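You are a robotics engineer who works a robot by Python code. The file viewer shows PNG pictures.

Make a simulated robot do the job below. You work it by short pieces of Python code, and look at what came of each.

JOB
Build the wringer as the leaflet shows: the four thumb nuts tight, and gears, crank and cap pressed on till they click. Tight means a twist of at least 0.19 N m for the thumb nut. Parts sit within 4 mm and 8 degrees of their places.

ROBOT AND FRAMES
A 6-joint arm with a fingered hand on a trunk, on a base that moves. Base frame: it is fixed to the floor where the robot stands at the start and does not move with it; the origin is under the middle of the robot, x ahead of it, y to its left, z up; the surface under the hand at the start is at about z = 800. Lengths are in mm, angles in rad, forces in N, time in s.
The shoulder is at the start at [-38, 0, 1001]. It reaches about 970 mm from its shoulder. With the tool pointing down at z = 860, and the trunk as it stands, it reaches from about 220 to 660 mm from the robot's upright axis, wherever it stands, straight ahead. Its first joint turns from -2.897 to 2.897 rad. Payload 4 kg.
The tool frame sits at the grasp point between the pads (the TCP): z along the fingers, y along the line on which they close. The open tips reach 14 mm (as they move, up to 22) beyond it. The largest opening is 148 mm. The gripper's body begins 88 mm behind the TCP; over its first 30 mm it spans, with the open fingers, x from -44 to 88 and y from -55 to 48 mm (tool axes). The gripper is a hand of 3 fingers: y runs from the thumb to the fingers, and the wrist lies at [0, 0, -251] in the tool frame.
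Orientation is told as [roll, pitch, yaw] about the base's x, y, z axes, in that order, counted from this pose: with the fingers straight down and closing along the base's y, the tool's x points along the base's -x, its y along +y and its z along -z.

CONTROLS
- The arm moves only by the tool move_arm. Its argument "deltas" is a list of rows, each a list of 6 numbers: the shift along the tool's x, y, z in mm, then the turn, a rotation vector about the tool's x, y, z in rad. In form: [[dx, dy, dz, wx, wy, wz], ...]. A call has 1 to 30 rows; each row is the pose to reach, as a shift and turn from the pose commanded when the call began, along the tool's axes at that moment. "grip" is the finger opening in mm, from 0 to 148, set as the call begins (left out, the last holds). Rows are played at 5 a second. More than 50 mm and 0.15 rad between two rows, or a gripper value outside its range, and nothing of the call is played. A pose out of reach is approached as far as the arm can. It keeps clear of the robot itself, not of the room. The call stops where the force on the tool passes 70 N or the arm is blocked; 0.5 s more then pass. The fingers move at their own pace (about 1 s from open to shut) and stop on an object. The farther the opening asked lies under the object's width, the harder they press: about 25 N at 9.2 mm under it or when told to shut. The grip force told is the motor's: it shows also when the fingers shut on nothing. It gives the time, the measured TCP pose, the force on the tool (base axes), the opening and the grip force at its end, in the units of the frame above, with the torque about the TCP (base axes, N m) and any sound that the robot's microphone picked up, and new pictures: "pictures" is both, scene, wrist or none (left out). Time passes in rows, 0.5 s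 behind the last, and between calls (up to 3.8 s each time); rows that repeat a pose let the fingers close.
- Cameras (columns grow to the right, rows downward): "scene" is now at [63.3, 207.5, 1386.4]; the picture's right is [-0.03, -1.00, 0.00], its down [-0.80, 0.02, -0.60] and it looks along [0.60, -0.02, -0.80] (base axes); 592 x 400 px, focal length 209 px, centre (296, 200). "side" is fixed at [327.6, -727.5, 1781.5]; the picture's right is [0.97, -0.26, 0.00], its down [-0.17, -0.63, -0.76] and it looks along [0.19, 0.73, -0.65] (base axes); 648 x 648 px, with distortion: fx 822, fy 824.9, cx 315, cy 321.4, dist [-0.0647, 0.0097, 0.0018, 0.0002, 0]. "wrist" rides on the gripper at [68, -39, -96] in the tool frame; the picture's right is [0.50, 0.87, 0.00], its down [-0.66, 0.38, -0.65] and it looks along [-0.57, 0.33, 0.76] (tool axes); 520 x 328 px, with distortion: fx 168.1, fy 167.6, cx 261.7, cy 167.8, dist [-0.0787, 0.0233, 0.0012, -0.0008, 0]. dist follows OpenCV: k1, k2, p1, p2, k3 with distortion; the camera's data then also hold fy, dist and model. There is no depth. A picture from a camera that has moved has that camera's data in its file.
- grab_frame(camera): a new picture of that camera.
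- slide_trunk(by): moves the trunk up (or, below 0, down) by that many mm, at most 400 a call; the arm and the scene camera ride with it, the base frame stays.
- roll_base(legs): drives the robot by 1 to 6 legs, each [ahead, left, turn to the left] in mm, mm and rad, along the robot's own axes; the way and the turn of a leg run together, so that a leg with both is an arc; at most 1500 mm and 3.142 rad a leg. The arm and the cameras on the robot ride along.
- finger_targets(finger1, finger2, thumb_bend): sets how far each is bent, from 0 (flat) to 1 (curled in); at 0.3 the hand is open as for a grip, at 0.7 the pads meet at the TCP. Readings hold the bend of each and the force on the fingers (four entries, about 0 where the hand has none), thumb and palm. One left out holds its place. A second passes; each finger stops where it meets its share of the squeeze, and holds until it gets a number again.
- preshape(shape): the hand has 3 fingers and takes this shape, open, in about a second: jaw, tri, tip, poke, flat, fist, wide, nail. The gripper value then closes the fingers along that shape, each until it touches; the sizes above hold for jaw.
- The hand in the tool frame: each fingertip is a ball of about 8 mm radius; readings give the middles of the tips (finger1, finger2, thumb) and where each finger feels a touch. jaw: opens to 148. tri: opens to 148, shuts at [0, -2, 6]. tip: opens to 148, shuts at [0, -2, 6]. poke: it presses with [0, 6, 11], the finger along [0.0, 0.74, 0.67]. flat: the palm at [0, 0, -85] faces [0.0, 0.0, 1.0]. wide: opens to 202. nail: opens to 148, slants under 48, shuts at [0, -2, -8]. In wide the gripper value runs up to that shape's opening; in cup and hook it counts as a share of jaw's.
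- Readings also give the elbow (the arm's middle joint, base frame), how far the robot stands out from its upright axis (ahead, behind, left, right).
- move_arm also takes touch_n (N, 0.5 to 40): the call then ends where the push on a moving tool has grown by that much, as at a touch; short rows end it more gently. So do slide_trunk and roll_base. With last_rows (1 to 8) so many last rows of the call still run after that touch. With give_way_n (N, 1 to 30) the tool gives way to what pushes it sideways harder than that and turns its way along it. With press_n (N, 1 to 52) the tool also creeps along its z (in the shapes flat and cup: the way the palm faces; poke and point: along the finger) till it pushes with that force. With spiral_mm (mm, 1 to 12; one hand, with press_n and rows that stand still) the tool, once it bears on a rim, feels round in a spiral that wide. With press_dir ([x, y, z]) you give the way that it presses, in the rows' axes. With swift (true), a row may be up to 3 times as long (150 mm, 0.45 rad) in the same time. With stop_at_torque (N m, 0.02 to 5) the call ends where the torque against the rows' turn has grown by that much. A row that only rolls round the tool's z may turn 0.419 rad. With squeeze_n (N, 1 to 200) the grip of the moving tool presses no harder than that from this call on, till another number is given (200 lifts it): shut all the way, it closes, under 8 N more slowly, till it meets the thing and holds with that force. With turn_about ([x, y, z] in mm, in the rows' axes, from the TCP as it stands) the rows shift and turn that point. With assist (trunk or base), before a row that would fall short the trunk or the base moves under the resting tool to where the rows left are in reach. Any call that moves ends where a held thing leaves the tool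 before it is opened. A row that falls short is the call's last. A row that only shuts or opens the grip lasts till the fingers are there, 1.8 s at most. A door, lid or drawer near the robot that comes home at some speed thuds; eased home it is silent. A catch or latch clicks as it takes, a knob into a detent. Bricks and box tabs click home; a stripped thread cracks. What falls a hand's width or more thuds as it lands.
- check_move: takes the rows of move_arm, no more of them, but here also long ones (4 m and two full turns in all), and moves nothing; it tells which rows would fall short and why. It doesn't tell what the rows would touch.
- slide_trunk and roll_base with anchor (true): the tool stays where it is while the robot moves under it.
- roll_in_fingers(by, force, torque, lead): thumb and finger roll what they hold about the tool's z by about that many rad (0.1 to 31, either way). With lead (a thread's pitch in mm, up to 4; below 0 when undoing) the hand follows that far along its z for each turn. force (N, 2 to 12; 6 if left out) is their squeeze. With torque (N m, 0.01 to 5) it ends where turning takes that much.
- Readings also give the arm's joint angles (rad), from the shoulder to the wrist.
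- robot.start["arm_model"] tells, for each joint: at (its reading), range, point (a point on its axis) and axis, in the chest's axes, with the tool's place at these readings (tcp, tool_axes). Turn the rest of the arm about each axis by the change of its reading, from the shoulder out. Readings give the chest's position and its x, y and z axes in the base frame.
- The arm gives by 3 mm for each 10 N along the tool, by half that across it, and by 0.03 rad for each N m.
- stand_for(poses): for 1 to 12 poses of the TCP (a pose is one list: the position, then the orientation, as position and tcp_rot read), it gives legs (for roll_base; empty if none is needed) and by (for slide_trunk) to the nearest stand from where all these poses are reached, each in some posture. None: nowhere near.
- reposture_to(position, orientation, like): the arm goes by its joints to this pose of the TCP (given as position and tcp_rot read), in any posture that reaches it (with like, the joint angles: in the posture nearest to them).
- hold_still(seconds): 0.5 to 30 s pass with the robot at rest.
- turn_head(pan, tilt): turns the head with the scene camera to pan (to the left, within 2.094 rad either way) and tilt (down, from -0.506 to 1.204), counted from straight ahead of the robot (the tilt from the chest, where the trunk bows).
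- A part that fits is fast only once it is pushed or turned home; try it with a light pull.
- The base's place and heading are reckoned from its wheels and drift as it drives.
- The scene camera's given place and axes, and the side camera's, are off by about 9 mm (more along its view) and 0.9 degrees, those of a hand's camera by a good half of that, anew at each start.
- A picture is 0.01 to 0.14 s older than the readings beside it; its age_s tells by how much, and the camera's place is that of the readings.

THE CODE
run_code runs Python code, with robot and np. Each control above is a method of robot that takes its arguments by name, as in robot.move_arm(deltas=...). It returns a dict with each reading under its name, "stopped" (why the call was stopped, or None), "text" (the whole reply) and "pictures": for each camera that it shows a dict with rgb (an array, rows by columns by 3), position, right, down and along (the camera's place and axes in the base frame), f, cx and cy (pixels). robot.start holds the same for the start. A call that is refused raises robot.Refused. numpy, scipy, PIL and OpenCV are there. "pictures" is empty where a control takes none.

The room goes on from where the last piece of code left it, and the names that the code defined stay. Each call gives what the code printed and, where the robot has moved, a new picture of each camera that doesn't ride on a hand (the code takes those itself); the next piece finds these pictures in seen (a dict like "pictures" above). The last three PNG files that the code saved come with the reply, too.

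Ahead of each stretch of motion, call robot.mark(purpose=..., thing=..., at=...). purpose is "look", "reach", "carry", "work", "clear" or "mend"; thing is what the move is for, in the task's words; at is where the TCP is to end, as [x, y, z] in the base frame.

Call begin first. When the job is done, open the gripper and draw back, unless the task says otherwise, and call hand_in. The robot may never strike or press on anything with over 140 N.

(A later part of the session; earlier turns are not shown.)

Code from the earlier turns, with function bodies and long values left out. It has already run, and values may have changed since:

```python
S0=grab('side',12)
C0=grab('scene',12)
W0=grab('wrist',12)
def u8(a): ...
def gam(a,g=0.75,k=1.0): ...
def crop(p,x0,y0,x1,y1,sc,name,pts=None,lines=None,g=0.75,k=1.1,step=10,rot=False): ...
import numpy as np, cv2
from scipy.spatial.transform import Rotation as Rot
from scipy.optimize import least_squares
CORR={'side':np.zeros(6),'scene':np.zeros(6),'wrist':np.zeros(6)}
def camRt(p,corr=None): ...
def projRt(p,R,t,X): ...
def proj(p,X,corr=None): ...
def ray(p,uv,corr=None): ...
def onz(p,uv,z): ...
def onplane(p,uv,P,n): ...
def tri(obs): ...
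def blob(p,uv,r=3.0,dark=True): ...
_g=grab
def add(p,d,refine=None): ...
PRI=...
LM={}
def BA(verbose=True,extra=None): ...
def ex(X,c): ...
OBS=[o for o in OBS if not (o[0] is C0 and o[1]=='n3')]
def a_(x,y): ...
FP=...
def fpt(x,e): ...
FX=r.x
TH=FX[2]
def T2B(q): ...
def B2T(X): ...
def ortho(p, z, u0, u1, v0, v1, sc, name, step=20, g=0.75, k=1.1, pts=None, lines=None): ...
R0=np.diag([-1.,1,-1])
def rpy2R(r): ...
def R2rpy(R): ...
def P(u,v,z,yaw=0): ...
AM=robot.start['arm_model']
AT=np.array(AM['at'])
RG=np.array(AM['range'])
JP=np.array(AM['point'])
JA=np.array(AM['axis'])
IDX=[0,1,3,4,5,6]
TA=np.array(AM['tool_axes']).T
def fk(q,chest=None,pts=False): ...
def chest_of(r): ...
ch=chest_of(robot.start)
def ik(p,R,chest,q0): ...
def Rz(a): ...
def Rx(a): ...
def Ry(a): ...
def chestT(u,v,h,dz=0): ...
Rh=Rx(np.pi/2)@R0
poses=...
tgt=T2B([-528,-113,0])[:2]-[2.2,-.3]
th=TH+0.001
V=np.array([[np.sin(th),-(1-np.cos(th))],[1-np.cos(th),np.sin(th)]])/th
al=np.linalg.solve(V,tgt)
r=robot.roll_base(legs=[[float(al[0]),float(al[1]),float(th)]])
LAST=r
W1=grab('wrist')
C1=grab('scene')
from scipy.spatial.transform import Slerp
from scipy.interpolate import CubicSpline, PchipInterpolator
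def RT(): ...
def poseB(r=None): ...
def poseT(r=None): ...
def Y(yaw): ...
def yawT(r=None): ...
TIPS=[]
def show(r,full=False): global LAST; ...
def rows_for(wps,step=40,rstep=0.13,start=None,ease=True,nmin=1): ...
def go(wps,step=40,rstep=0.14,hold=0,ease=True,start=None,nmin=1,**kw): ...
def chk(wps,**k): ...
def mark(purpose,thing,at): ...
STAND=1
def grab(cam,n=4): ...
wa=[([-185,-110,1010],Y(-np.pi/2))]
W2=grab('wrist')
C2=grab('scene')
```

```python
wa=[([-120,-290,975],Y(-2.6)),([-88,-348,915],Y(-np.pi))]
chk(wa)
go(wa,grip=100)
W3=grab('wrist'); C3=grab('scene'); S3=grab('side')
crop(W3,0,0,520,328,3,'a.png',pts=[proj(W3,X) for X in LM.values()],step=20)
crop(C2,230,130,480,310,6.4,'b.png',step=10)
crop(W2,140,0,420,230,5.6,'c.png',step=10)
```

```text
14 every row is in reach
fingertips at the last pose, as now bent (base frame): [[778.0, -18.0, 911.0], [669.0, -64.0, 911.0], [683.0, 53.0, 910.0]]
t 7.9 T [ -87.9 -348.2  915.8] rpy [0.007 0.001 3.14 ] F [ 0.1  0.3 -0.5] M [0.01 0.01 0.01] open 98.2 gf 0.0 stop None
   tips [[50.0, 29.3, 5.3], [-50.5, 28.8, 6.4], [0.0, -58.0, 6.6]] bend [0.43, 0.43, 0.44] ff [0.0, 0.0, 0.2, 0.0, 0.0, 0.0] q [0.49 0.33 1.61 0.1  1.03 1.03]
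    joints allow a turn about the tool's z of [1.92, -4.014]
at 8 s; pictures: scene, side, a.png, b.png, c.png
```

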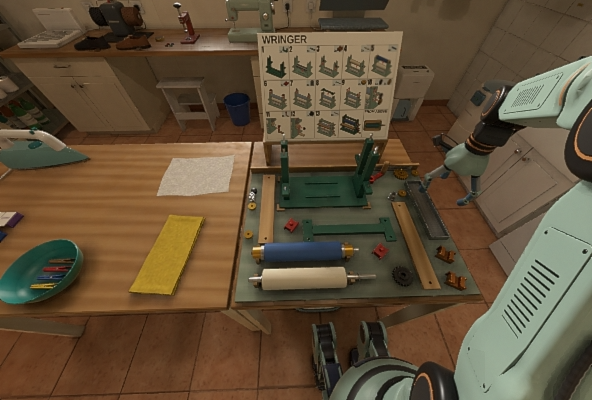

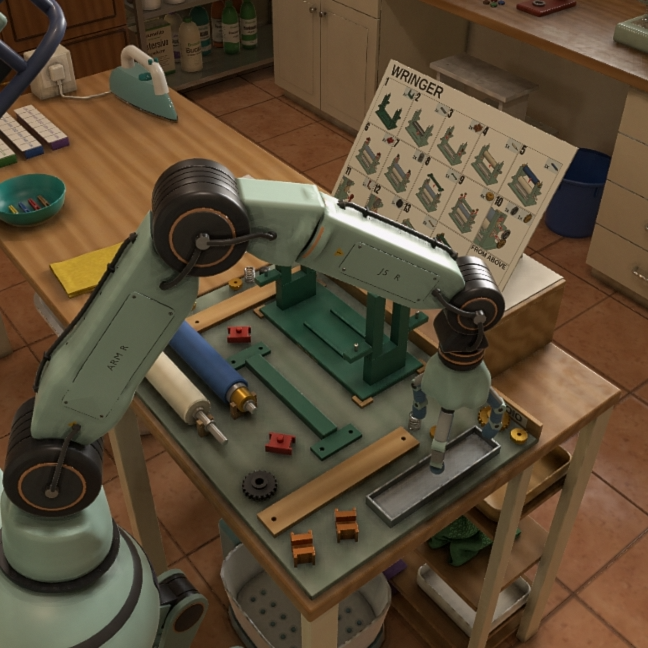

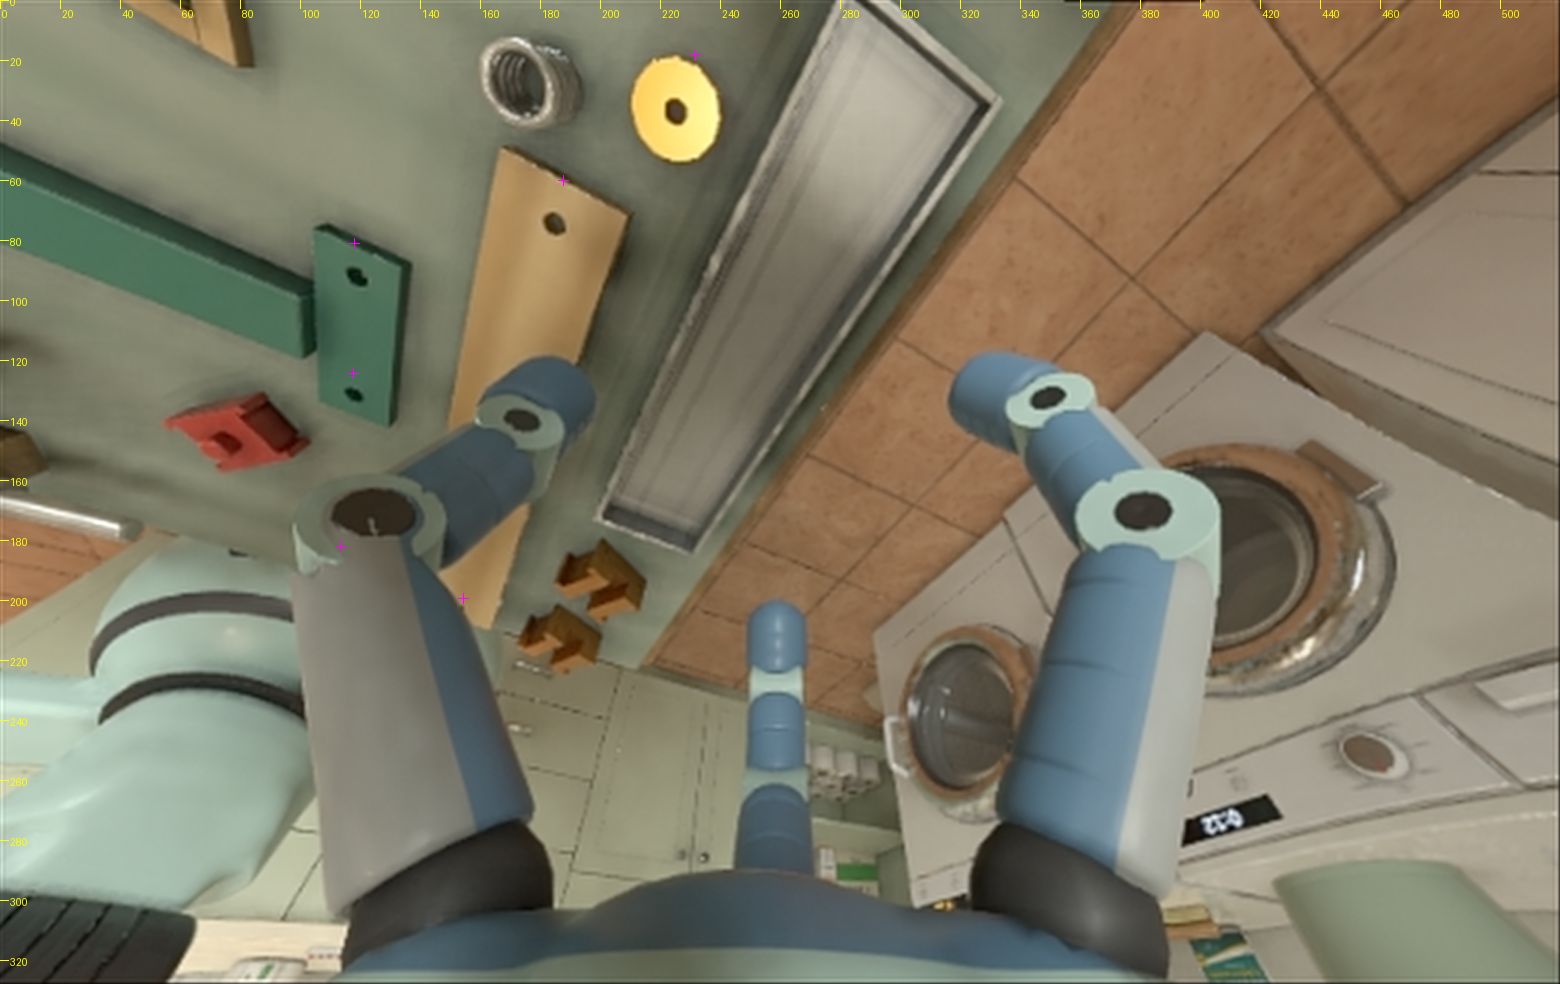

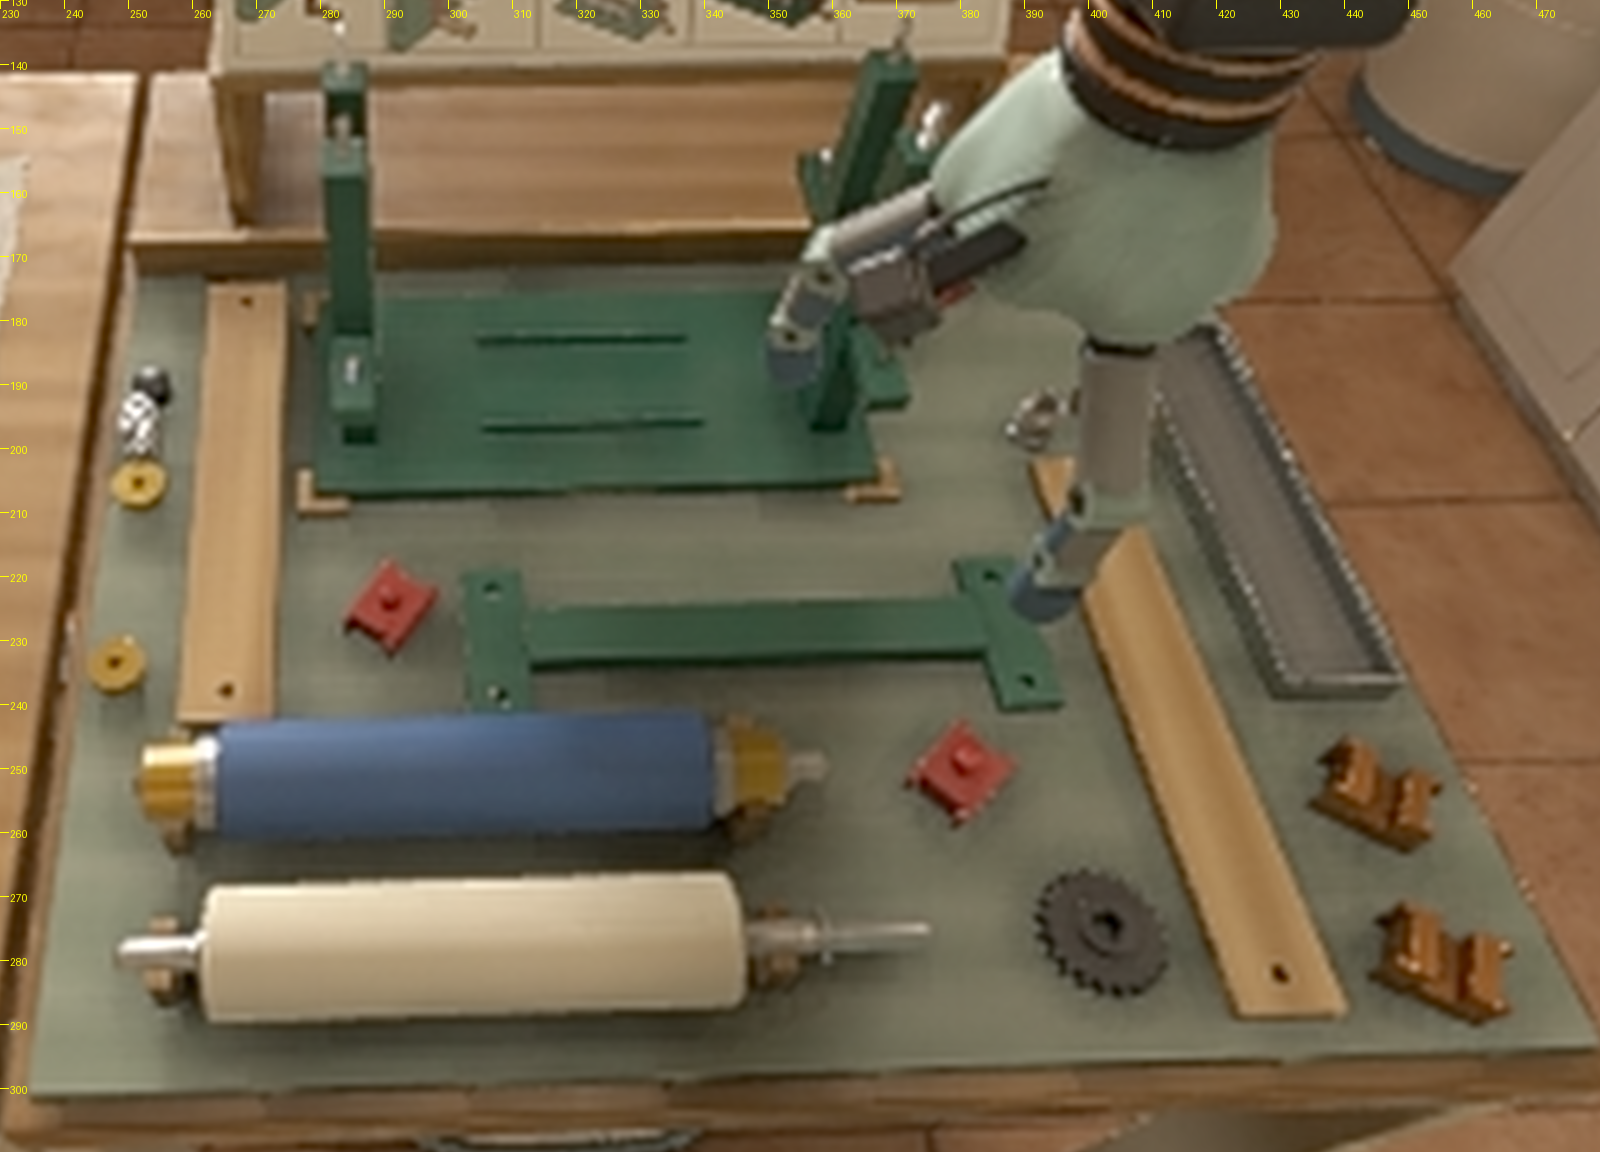

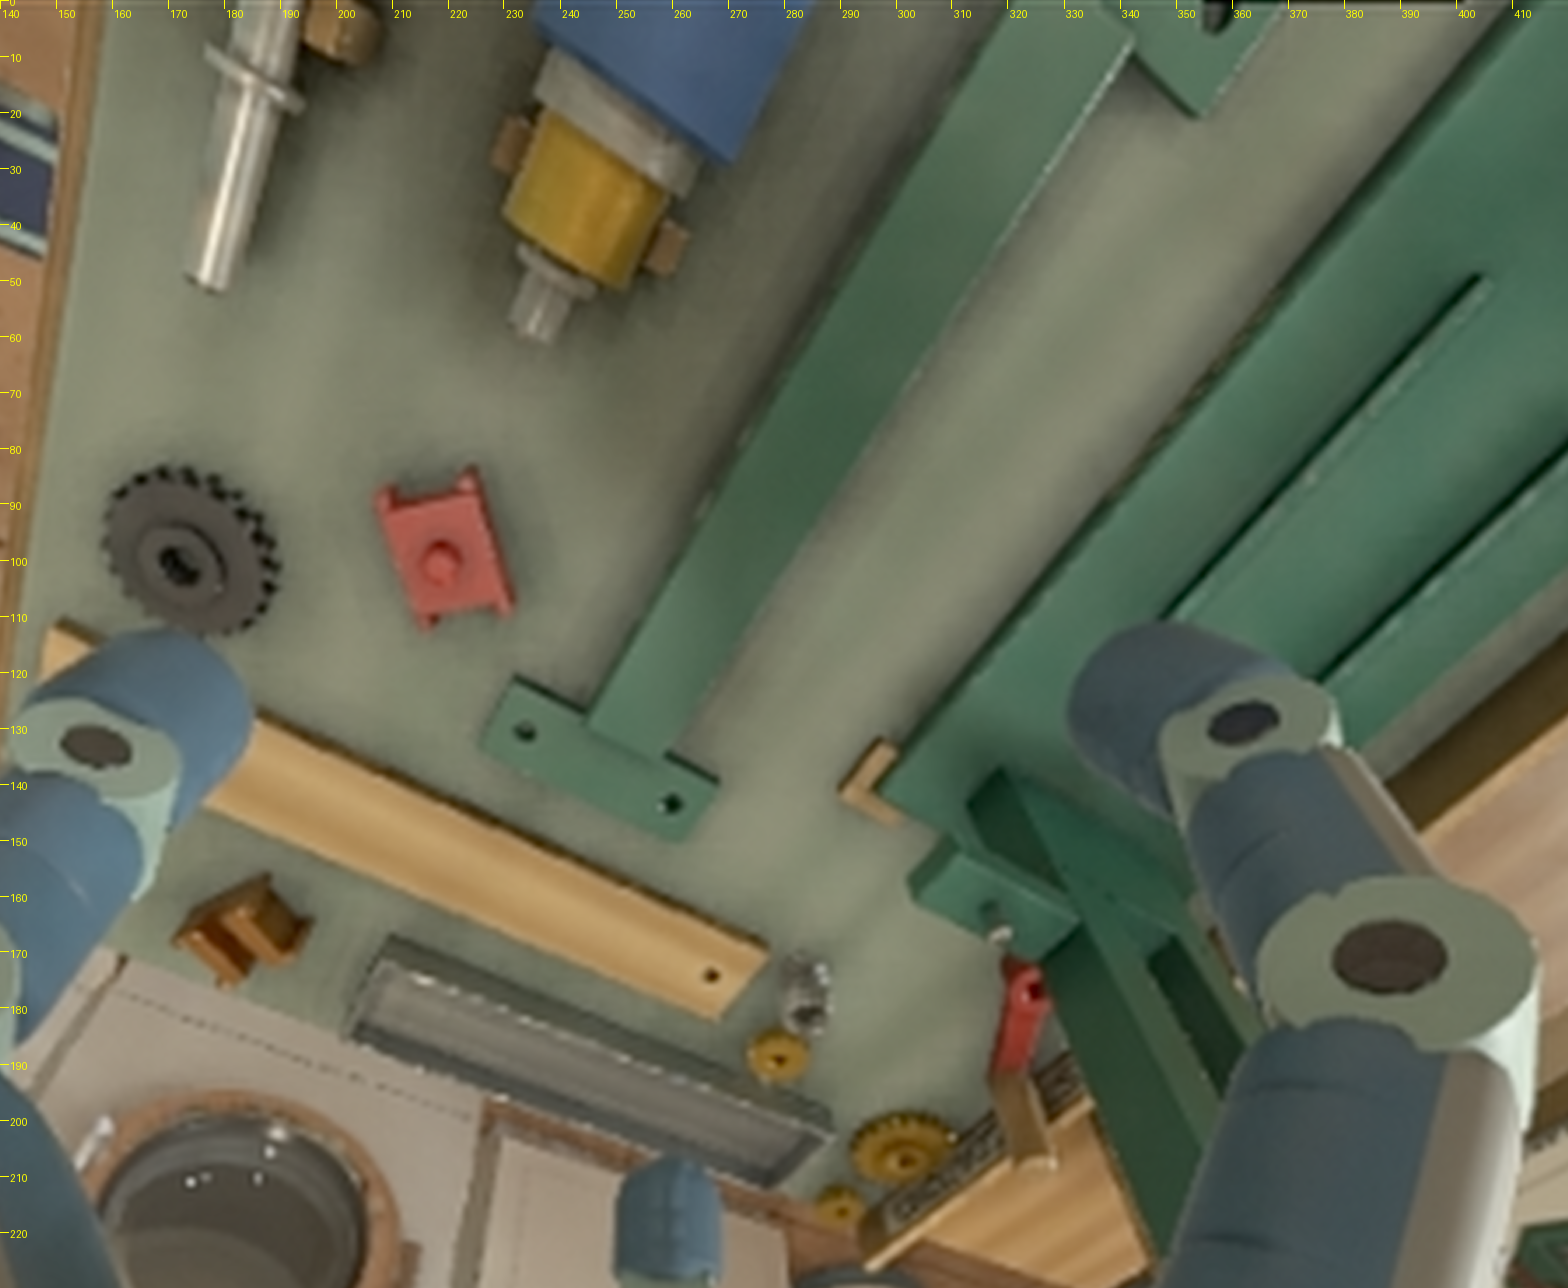

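```python
add(W1,dict(BRf=(90.7,35),bRf=(52,44.3),n3=(40.3,63)),4)
add(W1,dict(BLn=(221,74.3),BLf=(211.7,97.7),bLn=(270,105.7),n1=(284.7,121.3),n2=(263.3,150.7),bLf=(229.3,172.3)),2.6)
add(W2,dict(BRn=(233.75,130.7),BRf=(260,143.4),bRf=(267,174.1)),3)
add(W2,dict(n3=(279.1,188.9),n4=(290.5,216.4),_gB=(171.8,101.1),_gG=(301.2,207.1)))
add(W3,dict(n3=(225,37),bRf=(184.7,74.3),BRf=(119,92),BRn=(117.7,131.3)),6.5)
add(C2,dict(bLf=(268.4,177),bLn=(265.3,237.8),n1=(248,233.4),n2=(251.6,205.5),BLf=(306.7,221.7),BRf=(384.8,220),BRn=(390.5,236.4),bRn=(429.8,282),_gB=(402.8,274.4),_matNL=(234.7,301.7)),2.4)
STOFF={}
def BA(verbose=True,extra=ex,sw=(0.3,0.001)):
    from collections import Counter
    cnt=Counter(k for _,k,_ in OBS); names=[k for k in cnt if cnt[k]>=2]
    X0=[LM[k] if k in LM else tri([(p,u) for p,kk,u in OBS if kk==k])[0] for k in names]
    cams=['side','scene','wrist']; pri=dict(PRI); pri['side']=np.array([15,15,12,.015,.015,.015])
    ob=[(p,names.index(k),u) for p,k,u in OBS if k in names]
    pics=[]; 
    for p,_,_ in ob:
        if p['cam']!='side' and not any(p is q for q in pics): pics.append(p)
    allp=pics+[q for q in {id(p):p for p,_,_ in ob if p['cam']=='side'}.values()]
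    grp={id(p):(np.array([i for q,i,u in ob if q is p]),np.array([u for q,i,u in ob if q is p])) for p in allp}
    sts=sorted({p['stand'] for p in pics}-{STAND}); ns=len(sts); npi=len(pics)
    SW=np.array([sw[0]]*3+[sw[1]]*3)
    def adj(x,p):
        if p['cam']=='side': return np.zeros(6)
        j=[q is p for q in pics].index(True); a=x[18+3*ns+6*j:18+3*ns+6*j+6]*SW
        if p['stand']!=STAND:
            s=x[18+3*sts.index(p['stand']):][:3]*[10,10,.01]; t=np.array(p['position'])-[400,200,0]
            a=a+np.r_[Rz(s[2])@t-t+[s[0],s[1],0],0,0,s[2]]
        return a
    n0=18+3*ns+6*npi
    def f(x):
        c={n:x[6*i:6*i+6]*pri[n] for i,n in enumerate(cams)}; X=x[n0:].reshape(-1,3)
        r=[x[:n0]]
        for p in allp:
            R,t=camRt(p,c[p['cam']]); a=adj(x,p); t=t+a[:3]; R=Rot.from_rotvec(a[3:]).as_matrix()@R
            i,u=grp[id(p)]; r.append(((projRt(p,R,t,X[i])-u)/0.3).ravel())
        if extra: r.append(extra(dict(zip(names,X)),c))
        return np.concatenate(r)
    r=least_squares(f,np.concatenate([np.concatenate([CORR[n]/pri[n] for n in cams]),np.zeros(n0-18),np.ravel(X0)]),loss='soft_l1',f_scale=2)
    for i,n in enumerate(cams): CORR[n]=r.x[6*i:6*i+6]*pri[n]
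    for p in pics: p['adj']=adj(r.x,p)
    sd=np.sqrt(np.diag(np.linalg.inv(r.jac.T@r.jac)))
    for k,X in zip(names,r.x[n0:].reshape(-1,3)): LM[k]=X
    for i,n in enumerate(cams): print(n,CORR[n].round(4),'sd',(sd[6*i:6*i+6]*pri[n]).round(4))
    print('stands',r.x[18:18+3*ns].round(2),'cost',r.cost,len(r.fun)-len(r.x))
    if verbose:
        for p in pics: print(p['cam'],p['stand'],p['adj'].round(4))
        for j,k in enumerate(names): print(k,B2T(LM[k]).round(1),sd[n0+3*j:n0+3*j+3].round(1),[ (proj(p,LM[k])-u).round(1).tolist() for p,kk,u in OBS if kk==k])
BA()
```

```text
moved n3 (40.3, 63) [40.37734402 63.63180279]
moved BLn (221, 74.3) [220.94295945  74.98827642]
side [-6.7911 -8.6793 -9.7075  0.0101  0.0021  0.0078] sd [3.9323 5.7011 4.7653 0.0034 0.0029 0.0028]
scene [-10.3236   5.1358 -15.2299   0.0024   0.0023   0.0118] sd [2.7597 3.336  3.8398 0.0035 0.0038 0.0026]
wrist [ 3.4578 -4.3207 -7.2889  0.0083 -0.0021  0.0117] sd [1.1652 2.9464 3.5093 0.0033 0.0031 0.0024]
stands [ 0.25  0.01 -0.38] cost 20.9779135236549 95
scene 0 [ 2.5076  1.4119 -0.037  -0.0003  0.0004 -0.0037]
wrist 0 [ 2.6513  0.7914 -0.1143 -0.0002  0.0001 -0.0041]
wrist 1 [-0.1345 -0.0586 -0.031  -0.0003  0.0007 -0.0001]
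wrist 1 [ 0.0673 -0.0622  0.1011 -0.0004 -0.0006  0.0002]
wrist 1 [ 0.0338  0.0667  0.0357  0.0002  0.     -0.0002]
scene 1 [ 0.0314  0.0554  0.0387  0.0005 -0.0002 -0.0002]
BLf [-132.3   58.4  817.8] [0.9 0.7 4.5] [[0.2, -0.2], [-0.0, 0.2], [0.1, -0.2], [0.0, -0.0], [0.1, 0.2]]
BLn [-190.6   59.3  817.8] [0.8 0.7 4.5] [[0.1, -0.1], [0.1, -0.0], [0.0, -0.1]]
BRf [-136.3 -192.4  817.8] [0.6 0.5 4.5] [[0.0, -0.0], [-0.0, -0.1], [0.0, 0.1], [-0.2, 0.0], [-0.0, -0.1], [0.1, 0.0]]
BRn [-194.2 -191.9  817.8] [0.6 0.4 4.5] [[0.2, 0.0], [-0.1, 0.0], [-0.1, 0.0], [-0.0, -0.1], [-0.0, 0.1], [-0.1, -0.0]]
bRf [ -81.9 -256.5  819.7] [0.8 0.7 4.5] [[-0.1, -0.1], [0.3, -0.1], [-0.0, -0.0], [-0.1, -0.0], [0.0, -0.1]]
bRn [-332.3 -252.8  819.8] [0.7 0.7 4.5] [[-0.0, 0.0], [0.1, 0.1], [-0.0, 0.1], [-0.1, -0.0]]
bLn [-183.7  188.5  819.8] [1.  1.  4.6] [[0.1, 0.0], [0.0, 0.1], [-0.0, -0.0], [-0.0, -0.0], [-0.1, 0.0]]
n1 [-168.3  241.8  823.4] [1.2 1.1 4.6] [[0.1, 0.0], [-0.1, 0.1], [-0.0, -0.0], [0.1, -0.0], [-0.0, 0.0]]
n2 [-63.  239.3 823.5] [1.3 1.3 4.6] [[0.1, -0.0], [-0.1, 0.1], [-0.1, -0.2], [0.0, -0.0], [-0.0, -0.1]]
n3 [ -31.  -282.3  823.2] [0.9 0.8 4.6] [[-0.1, -0.1], [-0.1, -0.2], [0.0, -0.1], [0.1, 0.1], [0.0, 0.0]]
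n4 [  65.5 -367.1  822.9] [1.5 1.3 4.7] [[0.0, -0.0], [-0.0, -0.0]]
_gB [-310.6 -187.   824.3] [0.6 0.6 4.5] [[-0.1, -0.0], [-0.1, 0.1], [0.2, 0.0], [0.0, 0.1], [0.3, 0.0]]
_gG [  65.1 -314.4  824.5] [1.5 1.3 4.7] [[-0.1, 0.2], [0.3, 0.3]]
_matNL [-355.2  260.5  810.5] [1.3 1.5 4.8] [[-0.7, 0.2], [0.1, -0.2], [-0.1, 0.3], [-0.2, -0.3]]
bLf [ 67.5 187.6 819.8] [1.8 1.6 4.6] [[0.0, -0.0], [0.0, -0.1], [0.0, -0.0], [0.0, -0.1]]
at 8 s; pictures: none, as the robot has not moved
```

```python
def sphere(p,X,r):
    R,t=camRt(p); d=X-t; L=np.linalg.norm(d); d/=L
    a=np.cross(d,[0.3,0.1,1]); a/=np.linalg.norm(a); b=np.cross(d,a)
    an=np.linspace(0,2*np.pi,40); s=r/L
    return proj(p,t+L*(np.sqrt(1-s*s)*d+s*(np.outer(np.cos(an),a)+np.outer(np.sin(an),b))))
def tipsB(p): return p['tcp'][0]+p['tips']@p['tcp'][1].T
def tiplines(p,r=8): return [sphere(p,X,r) for X in tipsB(p)]
crop(W3,140,100,390,250,6,'a.png',lines=tiplines(W3)+[(l,(255,255,0)) for l in tiplines(W3,10)])
crop(S3,400,380,520,490,10,'b.png',lines=tiplines(S3))
crop(C3,410,150,500,220,12,'c.png',lines=tiplines(C3))
```

```text
at 8 s; pictures: a.png, b.png, c.png
```

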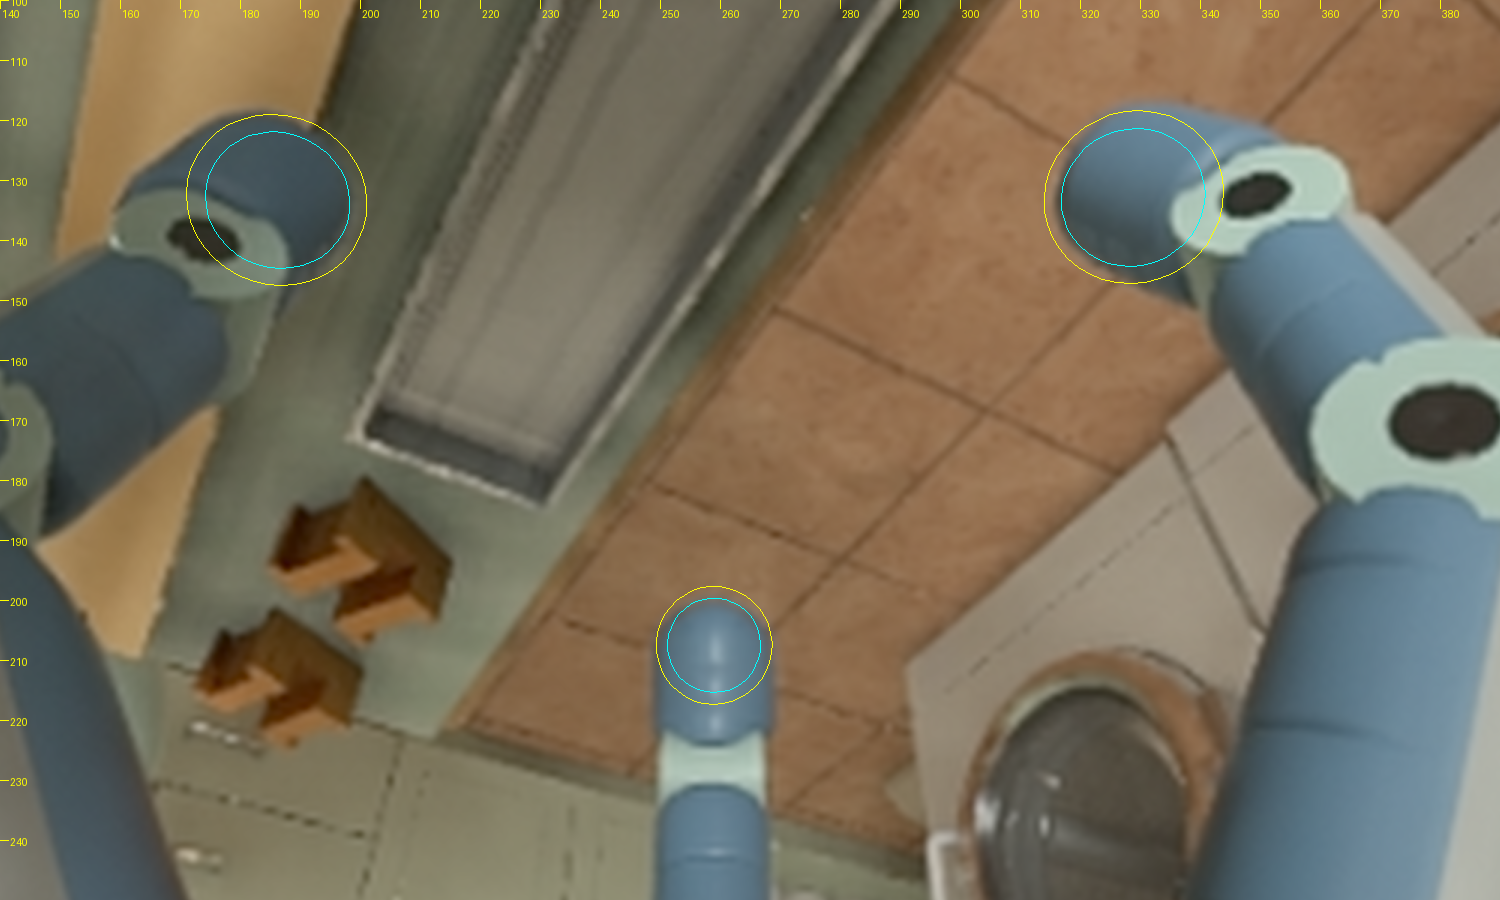

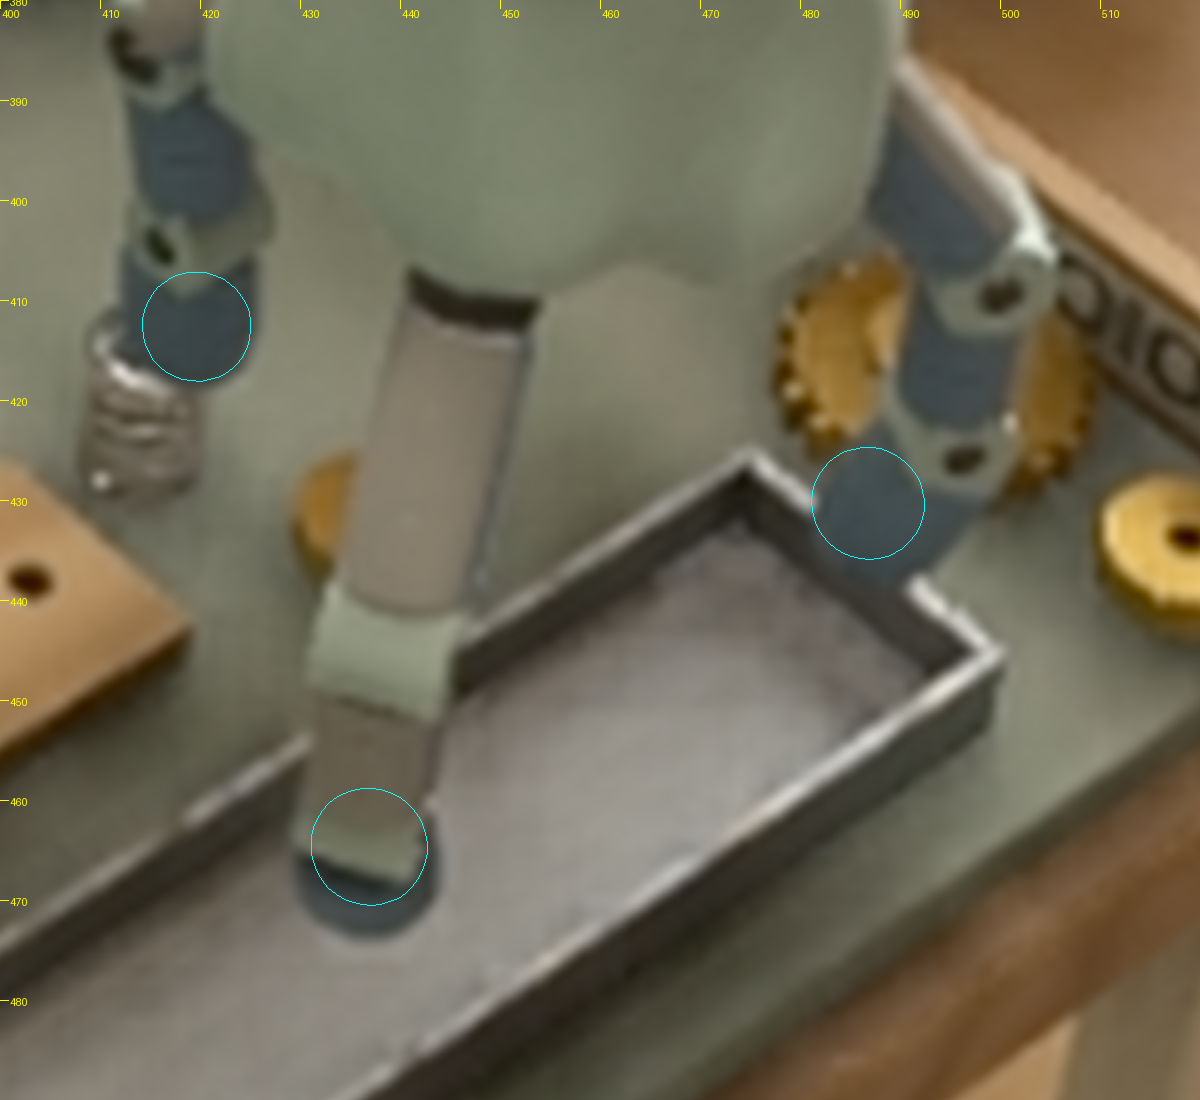

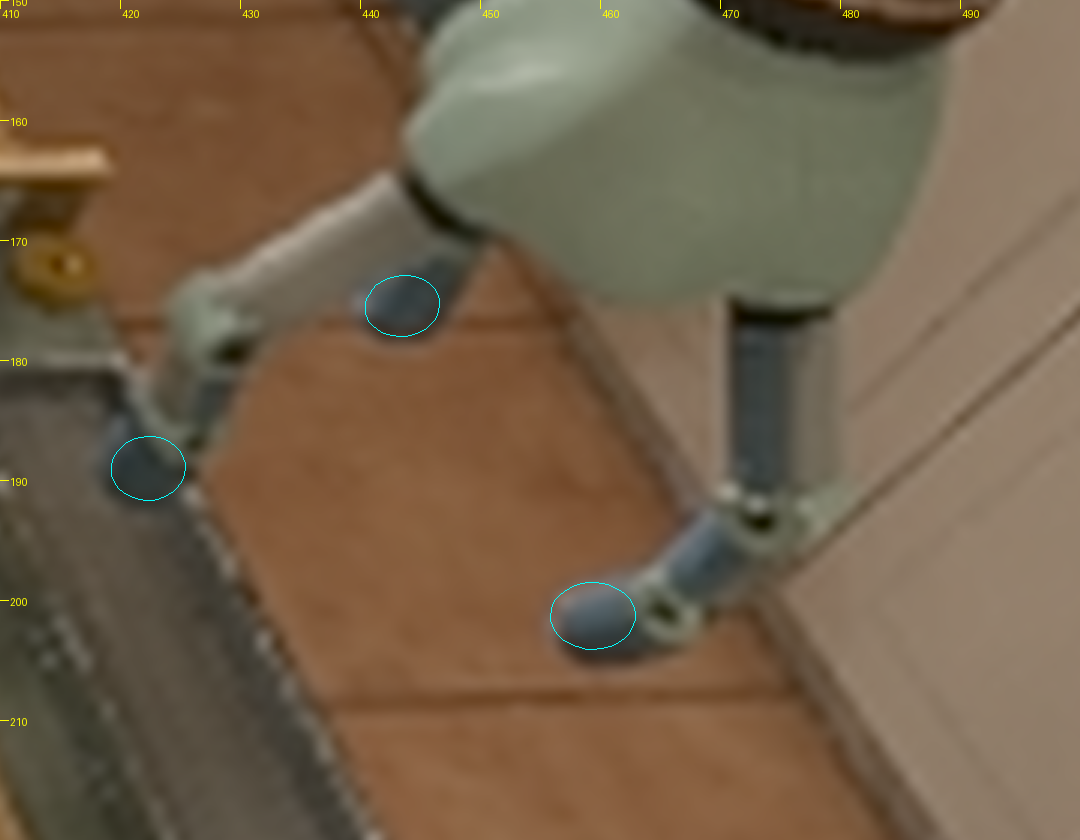

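```python
lib2=r'''
def box_edges(boxes,ds=3.0):
    # boxes: (n,6) lo/hi ; returns list of (box, axis, sa, sb, frac)
    E=[]
    B=np.array(boxes,float)
    for bi,b in enumerate(B):
        for ax in range(3):
            a1,a2=[i for i in range(3) if i!=ax]; L=b[3+ax]-b[ax]; n=max(1,int(L/ds))
            for s1 in (0,1):
                for s2 in (0,1):
                    for k in range(n): E.append((bi,ax,a1,a2,s1,s2,(k+.5)/n))
    return np.array(E)
def edge_pts(boxes,E):
    B=np.array(boxes,float); bi,ax,a1,a2,s1,s2=E[:,:6].astype(int).T; n=np.arange(len(E))
    X=np.zeros((len(E),3)); X[n,ax]=B[bi,ax]+E[:,6]*(B[bi,3+ax]-B[bi,ax]); X[n,a1]=B[bi,a1+3*s1]; X[n,a2]=B[bi,a2+3*s2]
    return X,np.eye(3)[ax]
def inside(B,X): return ((X[:,None]>B[None,:,:3])&(X[:,None]<B[None,:,3:])).all(2).any(1)
def real_edges(boxes,E):
    B=np.array(boxes,float); X,D=edge_pts(B,E); e1=np.eye(3)[E[:,2].astype(int)]; e2=np.eye(3)[E[:,3].astype(int)]
    occ=sum(inside(B,X+.05*a*e1+.05*b*e2).astype(int) for a in(-1,1) for b in(-1,1))
    return E[(occ==1)|(occ==3)]
def visible(B,X,c):
    B=np.array(B,float); d=c-X; d=d/np.linalg.norm(d,axis=1)[:,None]; d[np.abs(d)<1e-9]=1e-9
    t1=(B[None,:,:3]+.03-X[:,None])/d[:,None]; t2=(B[None,:,3:]-.03-X[:,None])/d[:,None]
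    tn=np.minimum(t1,t2).max(2); tf=np.maximum(t1,t2).min(2)
    return ~((tn<tf)&(tf>0)).any(1)
def find_edge(p,uv,nrm,w,thr):
    k=np.arange(-w-1,w+1.01,0.25); img=p['rgb'].astype(np.float32)
    Q=(uv[:,None]+k[None,:,None]*nrm[:,None]).astype(np.float32)
    v=cv2.remap(img,Q[...,0],Q[...,1],cv2.INTER_CUBIC)
    g=np.linalg.norm(v[:,4:]-v[:,:-4],axis=2); kk=k[2:-2]
    pk=np.zeros_like(g,bool); pk[:,1:-1]=(g[:,1:-1]>=g[:,:-2])&(g[:,1:-1]>g[:,2:])
    sc=np.where(pk,np.sqrt(g)*np.exp(-.5*(kk/(0.7*w))**2),0); i=sc.argmax(1); n=np.arange(len(uv))
    ok=(sc[n,i]>0)&(g[n,i]>thr); i=np.clip(i,1,len(kk)-2)
    a,b,c=g[n,i-1],g[n,i],g[n,i+1]; off=kk[i]+.25*np.clip(.5*(a-c)/np.minimum(a-2*b+c,-1e-6),-1,1)
    return uv+off[:,None]*nrm,ok,g[n,i]
def handmask(p,uv,X=None):
    # True where the hand may hide the point (capsule model)
    if 'tcp' not in p: return np.zeros(len(uv),bool)
    R,t=camRt(p); pp,RR=p['tcp']; hid=np.zeros(len(uv),bool)
    d=X-t; L=np.linalg.norm(d,axis=1); d=d/L[:,None]
    for c,r in hand_spheres(p['tips'],p['cam']!='wrist'):
        c=pp+RR@c-t; s=d@c; hid|=(s>0)&(s<L-0.3*r)&(c@c-s*s<r*r)
    return hid
def hand_spheres(tips,body=True):
    S=[]
    for tp in tips:
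        r=np.hypot(tp[0],tp[1]); e=np.array([tp[0]/r,tp[1]/r,0]); z=np.array([0,0,1.])
        J=finger_chain(r,tp[2])
        for a,b in zip(J[:-1],J[1:]):
            for f in np.linspace(0,1,8): q=a+(b-a)*f; S.append((q[0]*e+q[1]*z,12))
    if body:
        for zz in (-120,-160,-200,-250): S.append((np.array([0,0,zz]),52))
        S.append((np.array([72,-42,-105.]),28))
    else: S.append((np.array([0,0,-125.]),42))
    return S
def finger_chain(r,z):
    k=np.interp(r,[8,58,82],[58,82,82]); kz=np.interp(r,[8,58,82],[-25,-35,-38])
    return [np.array([36,-85.]),np.array([k,kz]),np.array([(k+r)/2+2,(kz+z)/2+4]),np.array([r,z])]
def fit(model,x0,sd,pics,ws=(3,2,1.2,1.2),thr=6,ds=3.0,occ=None,quiet=False,skip=None):
    # model(x)->(boxes,R,t) in table frame
    x=np.array(x0,float); sd=np.array(sd,float); fr=sd>0
    for w in ws:
        B,R,t=model(x); E=real_edges(B,box_edges(B,ds)); X,D=edge_pts(B,E); data=[]
        for p in pics:
            Rc,tc=camRt(p); c=R.T@(B2T(tc)-t); vis=visible(B,X,c); XT=X@R.T+t; XB=T2B(XT)
            if occ is not None: vis&=visible(occ,XT,B2T(tc))
            if skip is not None: vis&=~skip(X,p)
            dep=(XB-tc)@Rc; vis&=(dep[:,2]>20)&(np.hypot(dep[:,0],dep[:,1])<2.2*dep[:,2])
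            uv=proj(p,XB); h,wd=p['rgb'].shape[:2]; vis&=(uv[:,0]>4)&(uv[:,0]<wd-5)&(uv[:,1]>4)&(uv[:,1]<h-5)
            vis&=~handmask(p,uv,XB)
            if vis.sum()==0: continue
            tg=proj(p,T2B(XT+D@R.T*.1))-uv; ln=np.linalg.norm(tg,axis=1); tg/=ln[:,None]+1e-12; nr=np.c_[-tg[:,1],tg[:,0]]
            q,ok,g=find_edge(p,uv[vis],nr[vis],w,thr); idx=np.where(vis)[0][ok]
            wt=np.sqrt(np.clip(ln[idx]*10*ds/2,0,1))*np.clip(g[ok]/20,0.3,1)
            data.append((p,Rc,tc,idx,q[ok],nr[idx],wt))
        def f(y):
            xx=x.copy(); xx[fr]=y; B,R,t=model(xx); X,_=edge_pts(B,E); XB=T2B(X@R.T+t)
            return np.concatenate([((projRt(p,Rc,tc,XB[i])-q)*n).sum(1)*wt/.4 for p,Rc,tc,i,q,n,wt in data]+[(y-np.array(x0)[fr])/sd[fr]])
        r=least_squares(f,x[fr],loss='soft_l1',x_scale=sd[fr]); x[fr]=r.x
    s=np.zeros(len(x)); s[fr]=np.sqrt(np.diag(np.linalg.inv(r.jac.T@r.jac)))
    if not quiet: print('fit',x.round(3),'\n  sd',s.round(3),'n',[len(d[3]) for d in data],'rms',round(float(np.sqrt(np.mean(r.fun**2))*.4),2))
    return x
def wire(model,x,p,occ=None):
    B,R,t=model(x); E=real_edges(B,box_edges(B,1.5)); X,D=edge_pts(B,E); Rc,tc=camRt(p)
    vis=visible(B,X,R.T@(B2T(tc)-t)); XT=X@R.T+t; dep=(T2B(XT)-tc)@Rc
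    vis&=(dep[:,2]>20)&(np.hypot(dep[:,0],dep[:,1])<2.2*dep[:,2])
    if occ is not None: vis&=visible(occ,XT,B2T(tc))
    if vis.sum()==0: return []
    a=proj(p,T2B(XT[vis]-.3*D[vis]@R.T)); b=proj(p,T2B(XT[vis]+.3*D[vis]@R.T))
    return [np.array([i,j]) for i,j in zip(a,b)]
def bx(u0,u1,v0,v1,z0,z1): return [min(u0,u1),min(v0,v1),z0,max(u0,u1),max(v0,v1),z1]
'''
open('lib2.py','w').write(lib2); exec(lib2)
for p in (W1,C1): p['tcp']=(np.array([394.7,381.9,1122.9]),rpy2R([0,.001,.403])); p['tips']=np.array(robot.start['fingertips'])
for p in (W0,C0,S0): p['tcp']=poseB(robot.start); p['tips']=np.array(robot.start['fingertips'])
ZT=811.5
def mframe(x):
    u,v,th,z0,hl,hw,pv,pu,hu,hv,zt,zs,bu,bz0,bz1,bhv,rv,ri,ro,rz=x
    B=[bx(-hw,hw,-hl,hl,z0-11,z0)]
    for s in(-1,1):
        B.append(bx(-pu-hu,pu+hu,s*pv-hv,s*pv+hv,z0,zs))
        B.append(bx(s*ri,s*ro,-rv,rv,z0,z0+rz))
        for q in(-1,1):
            B.append(bx(q*pu-hu,q*pu+hu,s*pv-hv,s*pv+hv,zs,zt))
            B.append(bx(q*(pu+hu),q*bu,s*pv-bhv,s*pv+bhv,bz0,bz1))
    return B,Rz(th),np.array([u,v,0])
# coarse refit from picked points
def fpt2(x,e):
    cx,cy,th,hl,hw,pv,pu,hu,hv,zt,zs,zk,z0=x
    if e[0]=='b': q=[e[1]*hw,e[2]*hl,z0]
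    elif e[0]=='k': q=[e[1]*pu,e[2]*pv,zk]
    else: q=[e[1]*pu+e[3][0]*hu,e[2]*pv+e[3][1]*hv,{'t':zt,'f':z0,'s':zs}[e[0]]]
    return T2B(Rz(th)@q+[cx,cy,0])
FP2=[(S0,e) for e in FP]+[(C2,('b',-1,1,np.array([230+316/6.4,130+490/6.4]))),(W2,('b',-1,-1,np.array([140+876/5.6,790/5.6]))),(W1,('t',-1,-1,(-1,-1),np.array([103/3,390/3]))),(C2,('t',-1,1,(-1,1),np.array([230+323/6.4,130+176/6.4])))]
r=least_squares(lambda x:np.concatenate([proj(p,fpt2(x,e))-e[-1] for p,e in FP2]),np.r_[0,0,0,FX[3:],820],loss='soft_l1')
print(r.x.round(3),r.fun[-8:].round(1))
f=r.x
for nm,uv,z in [('brk',a_(719,1037),None)]:
    print(B2T(onplane(S0,a_(719,1037),T2B([f[0],f[1]-f[5]-10,0]),RT()[:,1])),B2T(onplane(S0,a_(722,1012),T2B([f[0],f[1]-f[5]-10,0]),RT()[:,1])))
```

```text
[  -5.124   -3.807   -0.016  148.758   68.518  125.54    28.497   10.543    8.83  1010.301  880.09  1033.581  822.028] [ 0.  -0.  -0.1  1.   0.2 -0.3 -0.2  0.2]
[ -94.82497742 -139.34759222  903.2301216 ] [ -94.04817696 -139.34759222  911.73971962]
at 8 s; pictures: none, as the robot has not moved
```

```python
x0=[f[0],f[1],f[2],822,149,68,125,28.5,10.5,9,1010,880,88,903,912,9.5,60,29.5,33,4]
sd=[2,2,.01,2,2,2,1,1,1,1,2,2,3,3,3,1,3,2,2,1]
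XF=fit(mframe,x0,sd,[S0,W0,W1,W2,C3,W3],ws=(2,1.5,1.2,1.0))
crop(S0,230,190,440,410,6,'a.png',lines=wire(mframe,XF,S0))
crop(W1,10,60,250,220,6,'b.png',lines=wire(mframe,XF,W1))
crop(C3,260,125,390,220,11,'c.png',lines=wire(mframe,XF,C3))
```

```text
fit [  -5.399   -3.557   -0.015  821.436  149.621   68.55   125.404   28.357   10.886    9.59  1011.034  879.871   85.102  899.225  909.524    9.576   59.838   30.862   31.318    4.952] 
  sd [0.048 0.033 0.    0.087 0.11  0.064 0.037 0.045 0.051 0.038 0.085 0.203 0.125 0.161 0.1   0.069 0.265 0.097 0.089 0.127] n [1527, 1199, 1231, 667, 1471] rms 0.28
at 8 s; pictures: a.png, b.png, c.png
```

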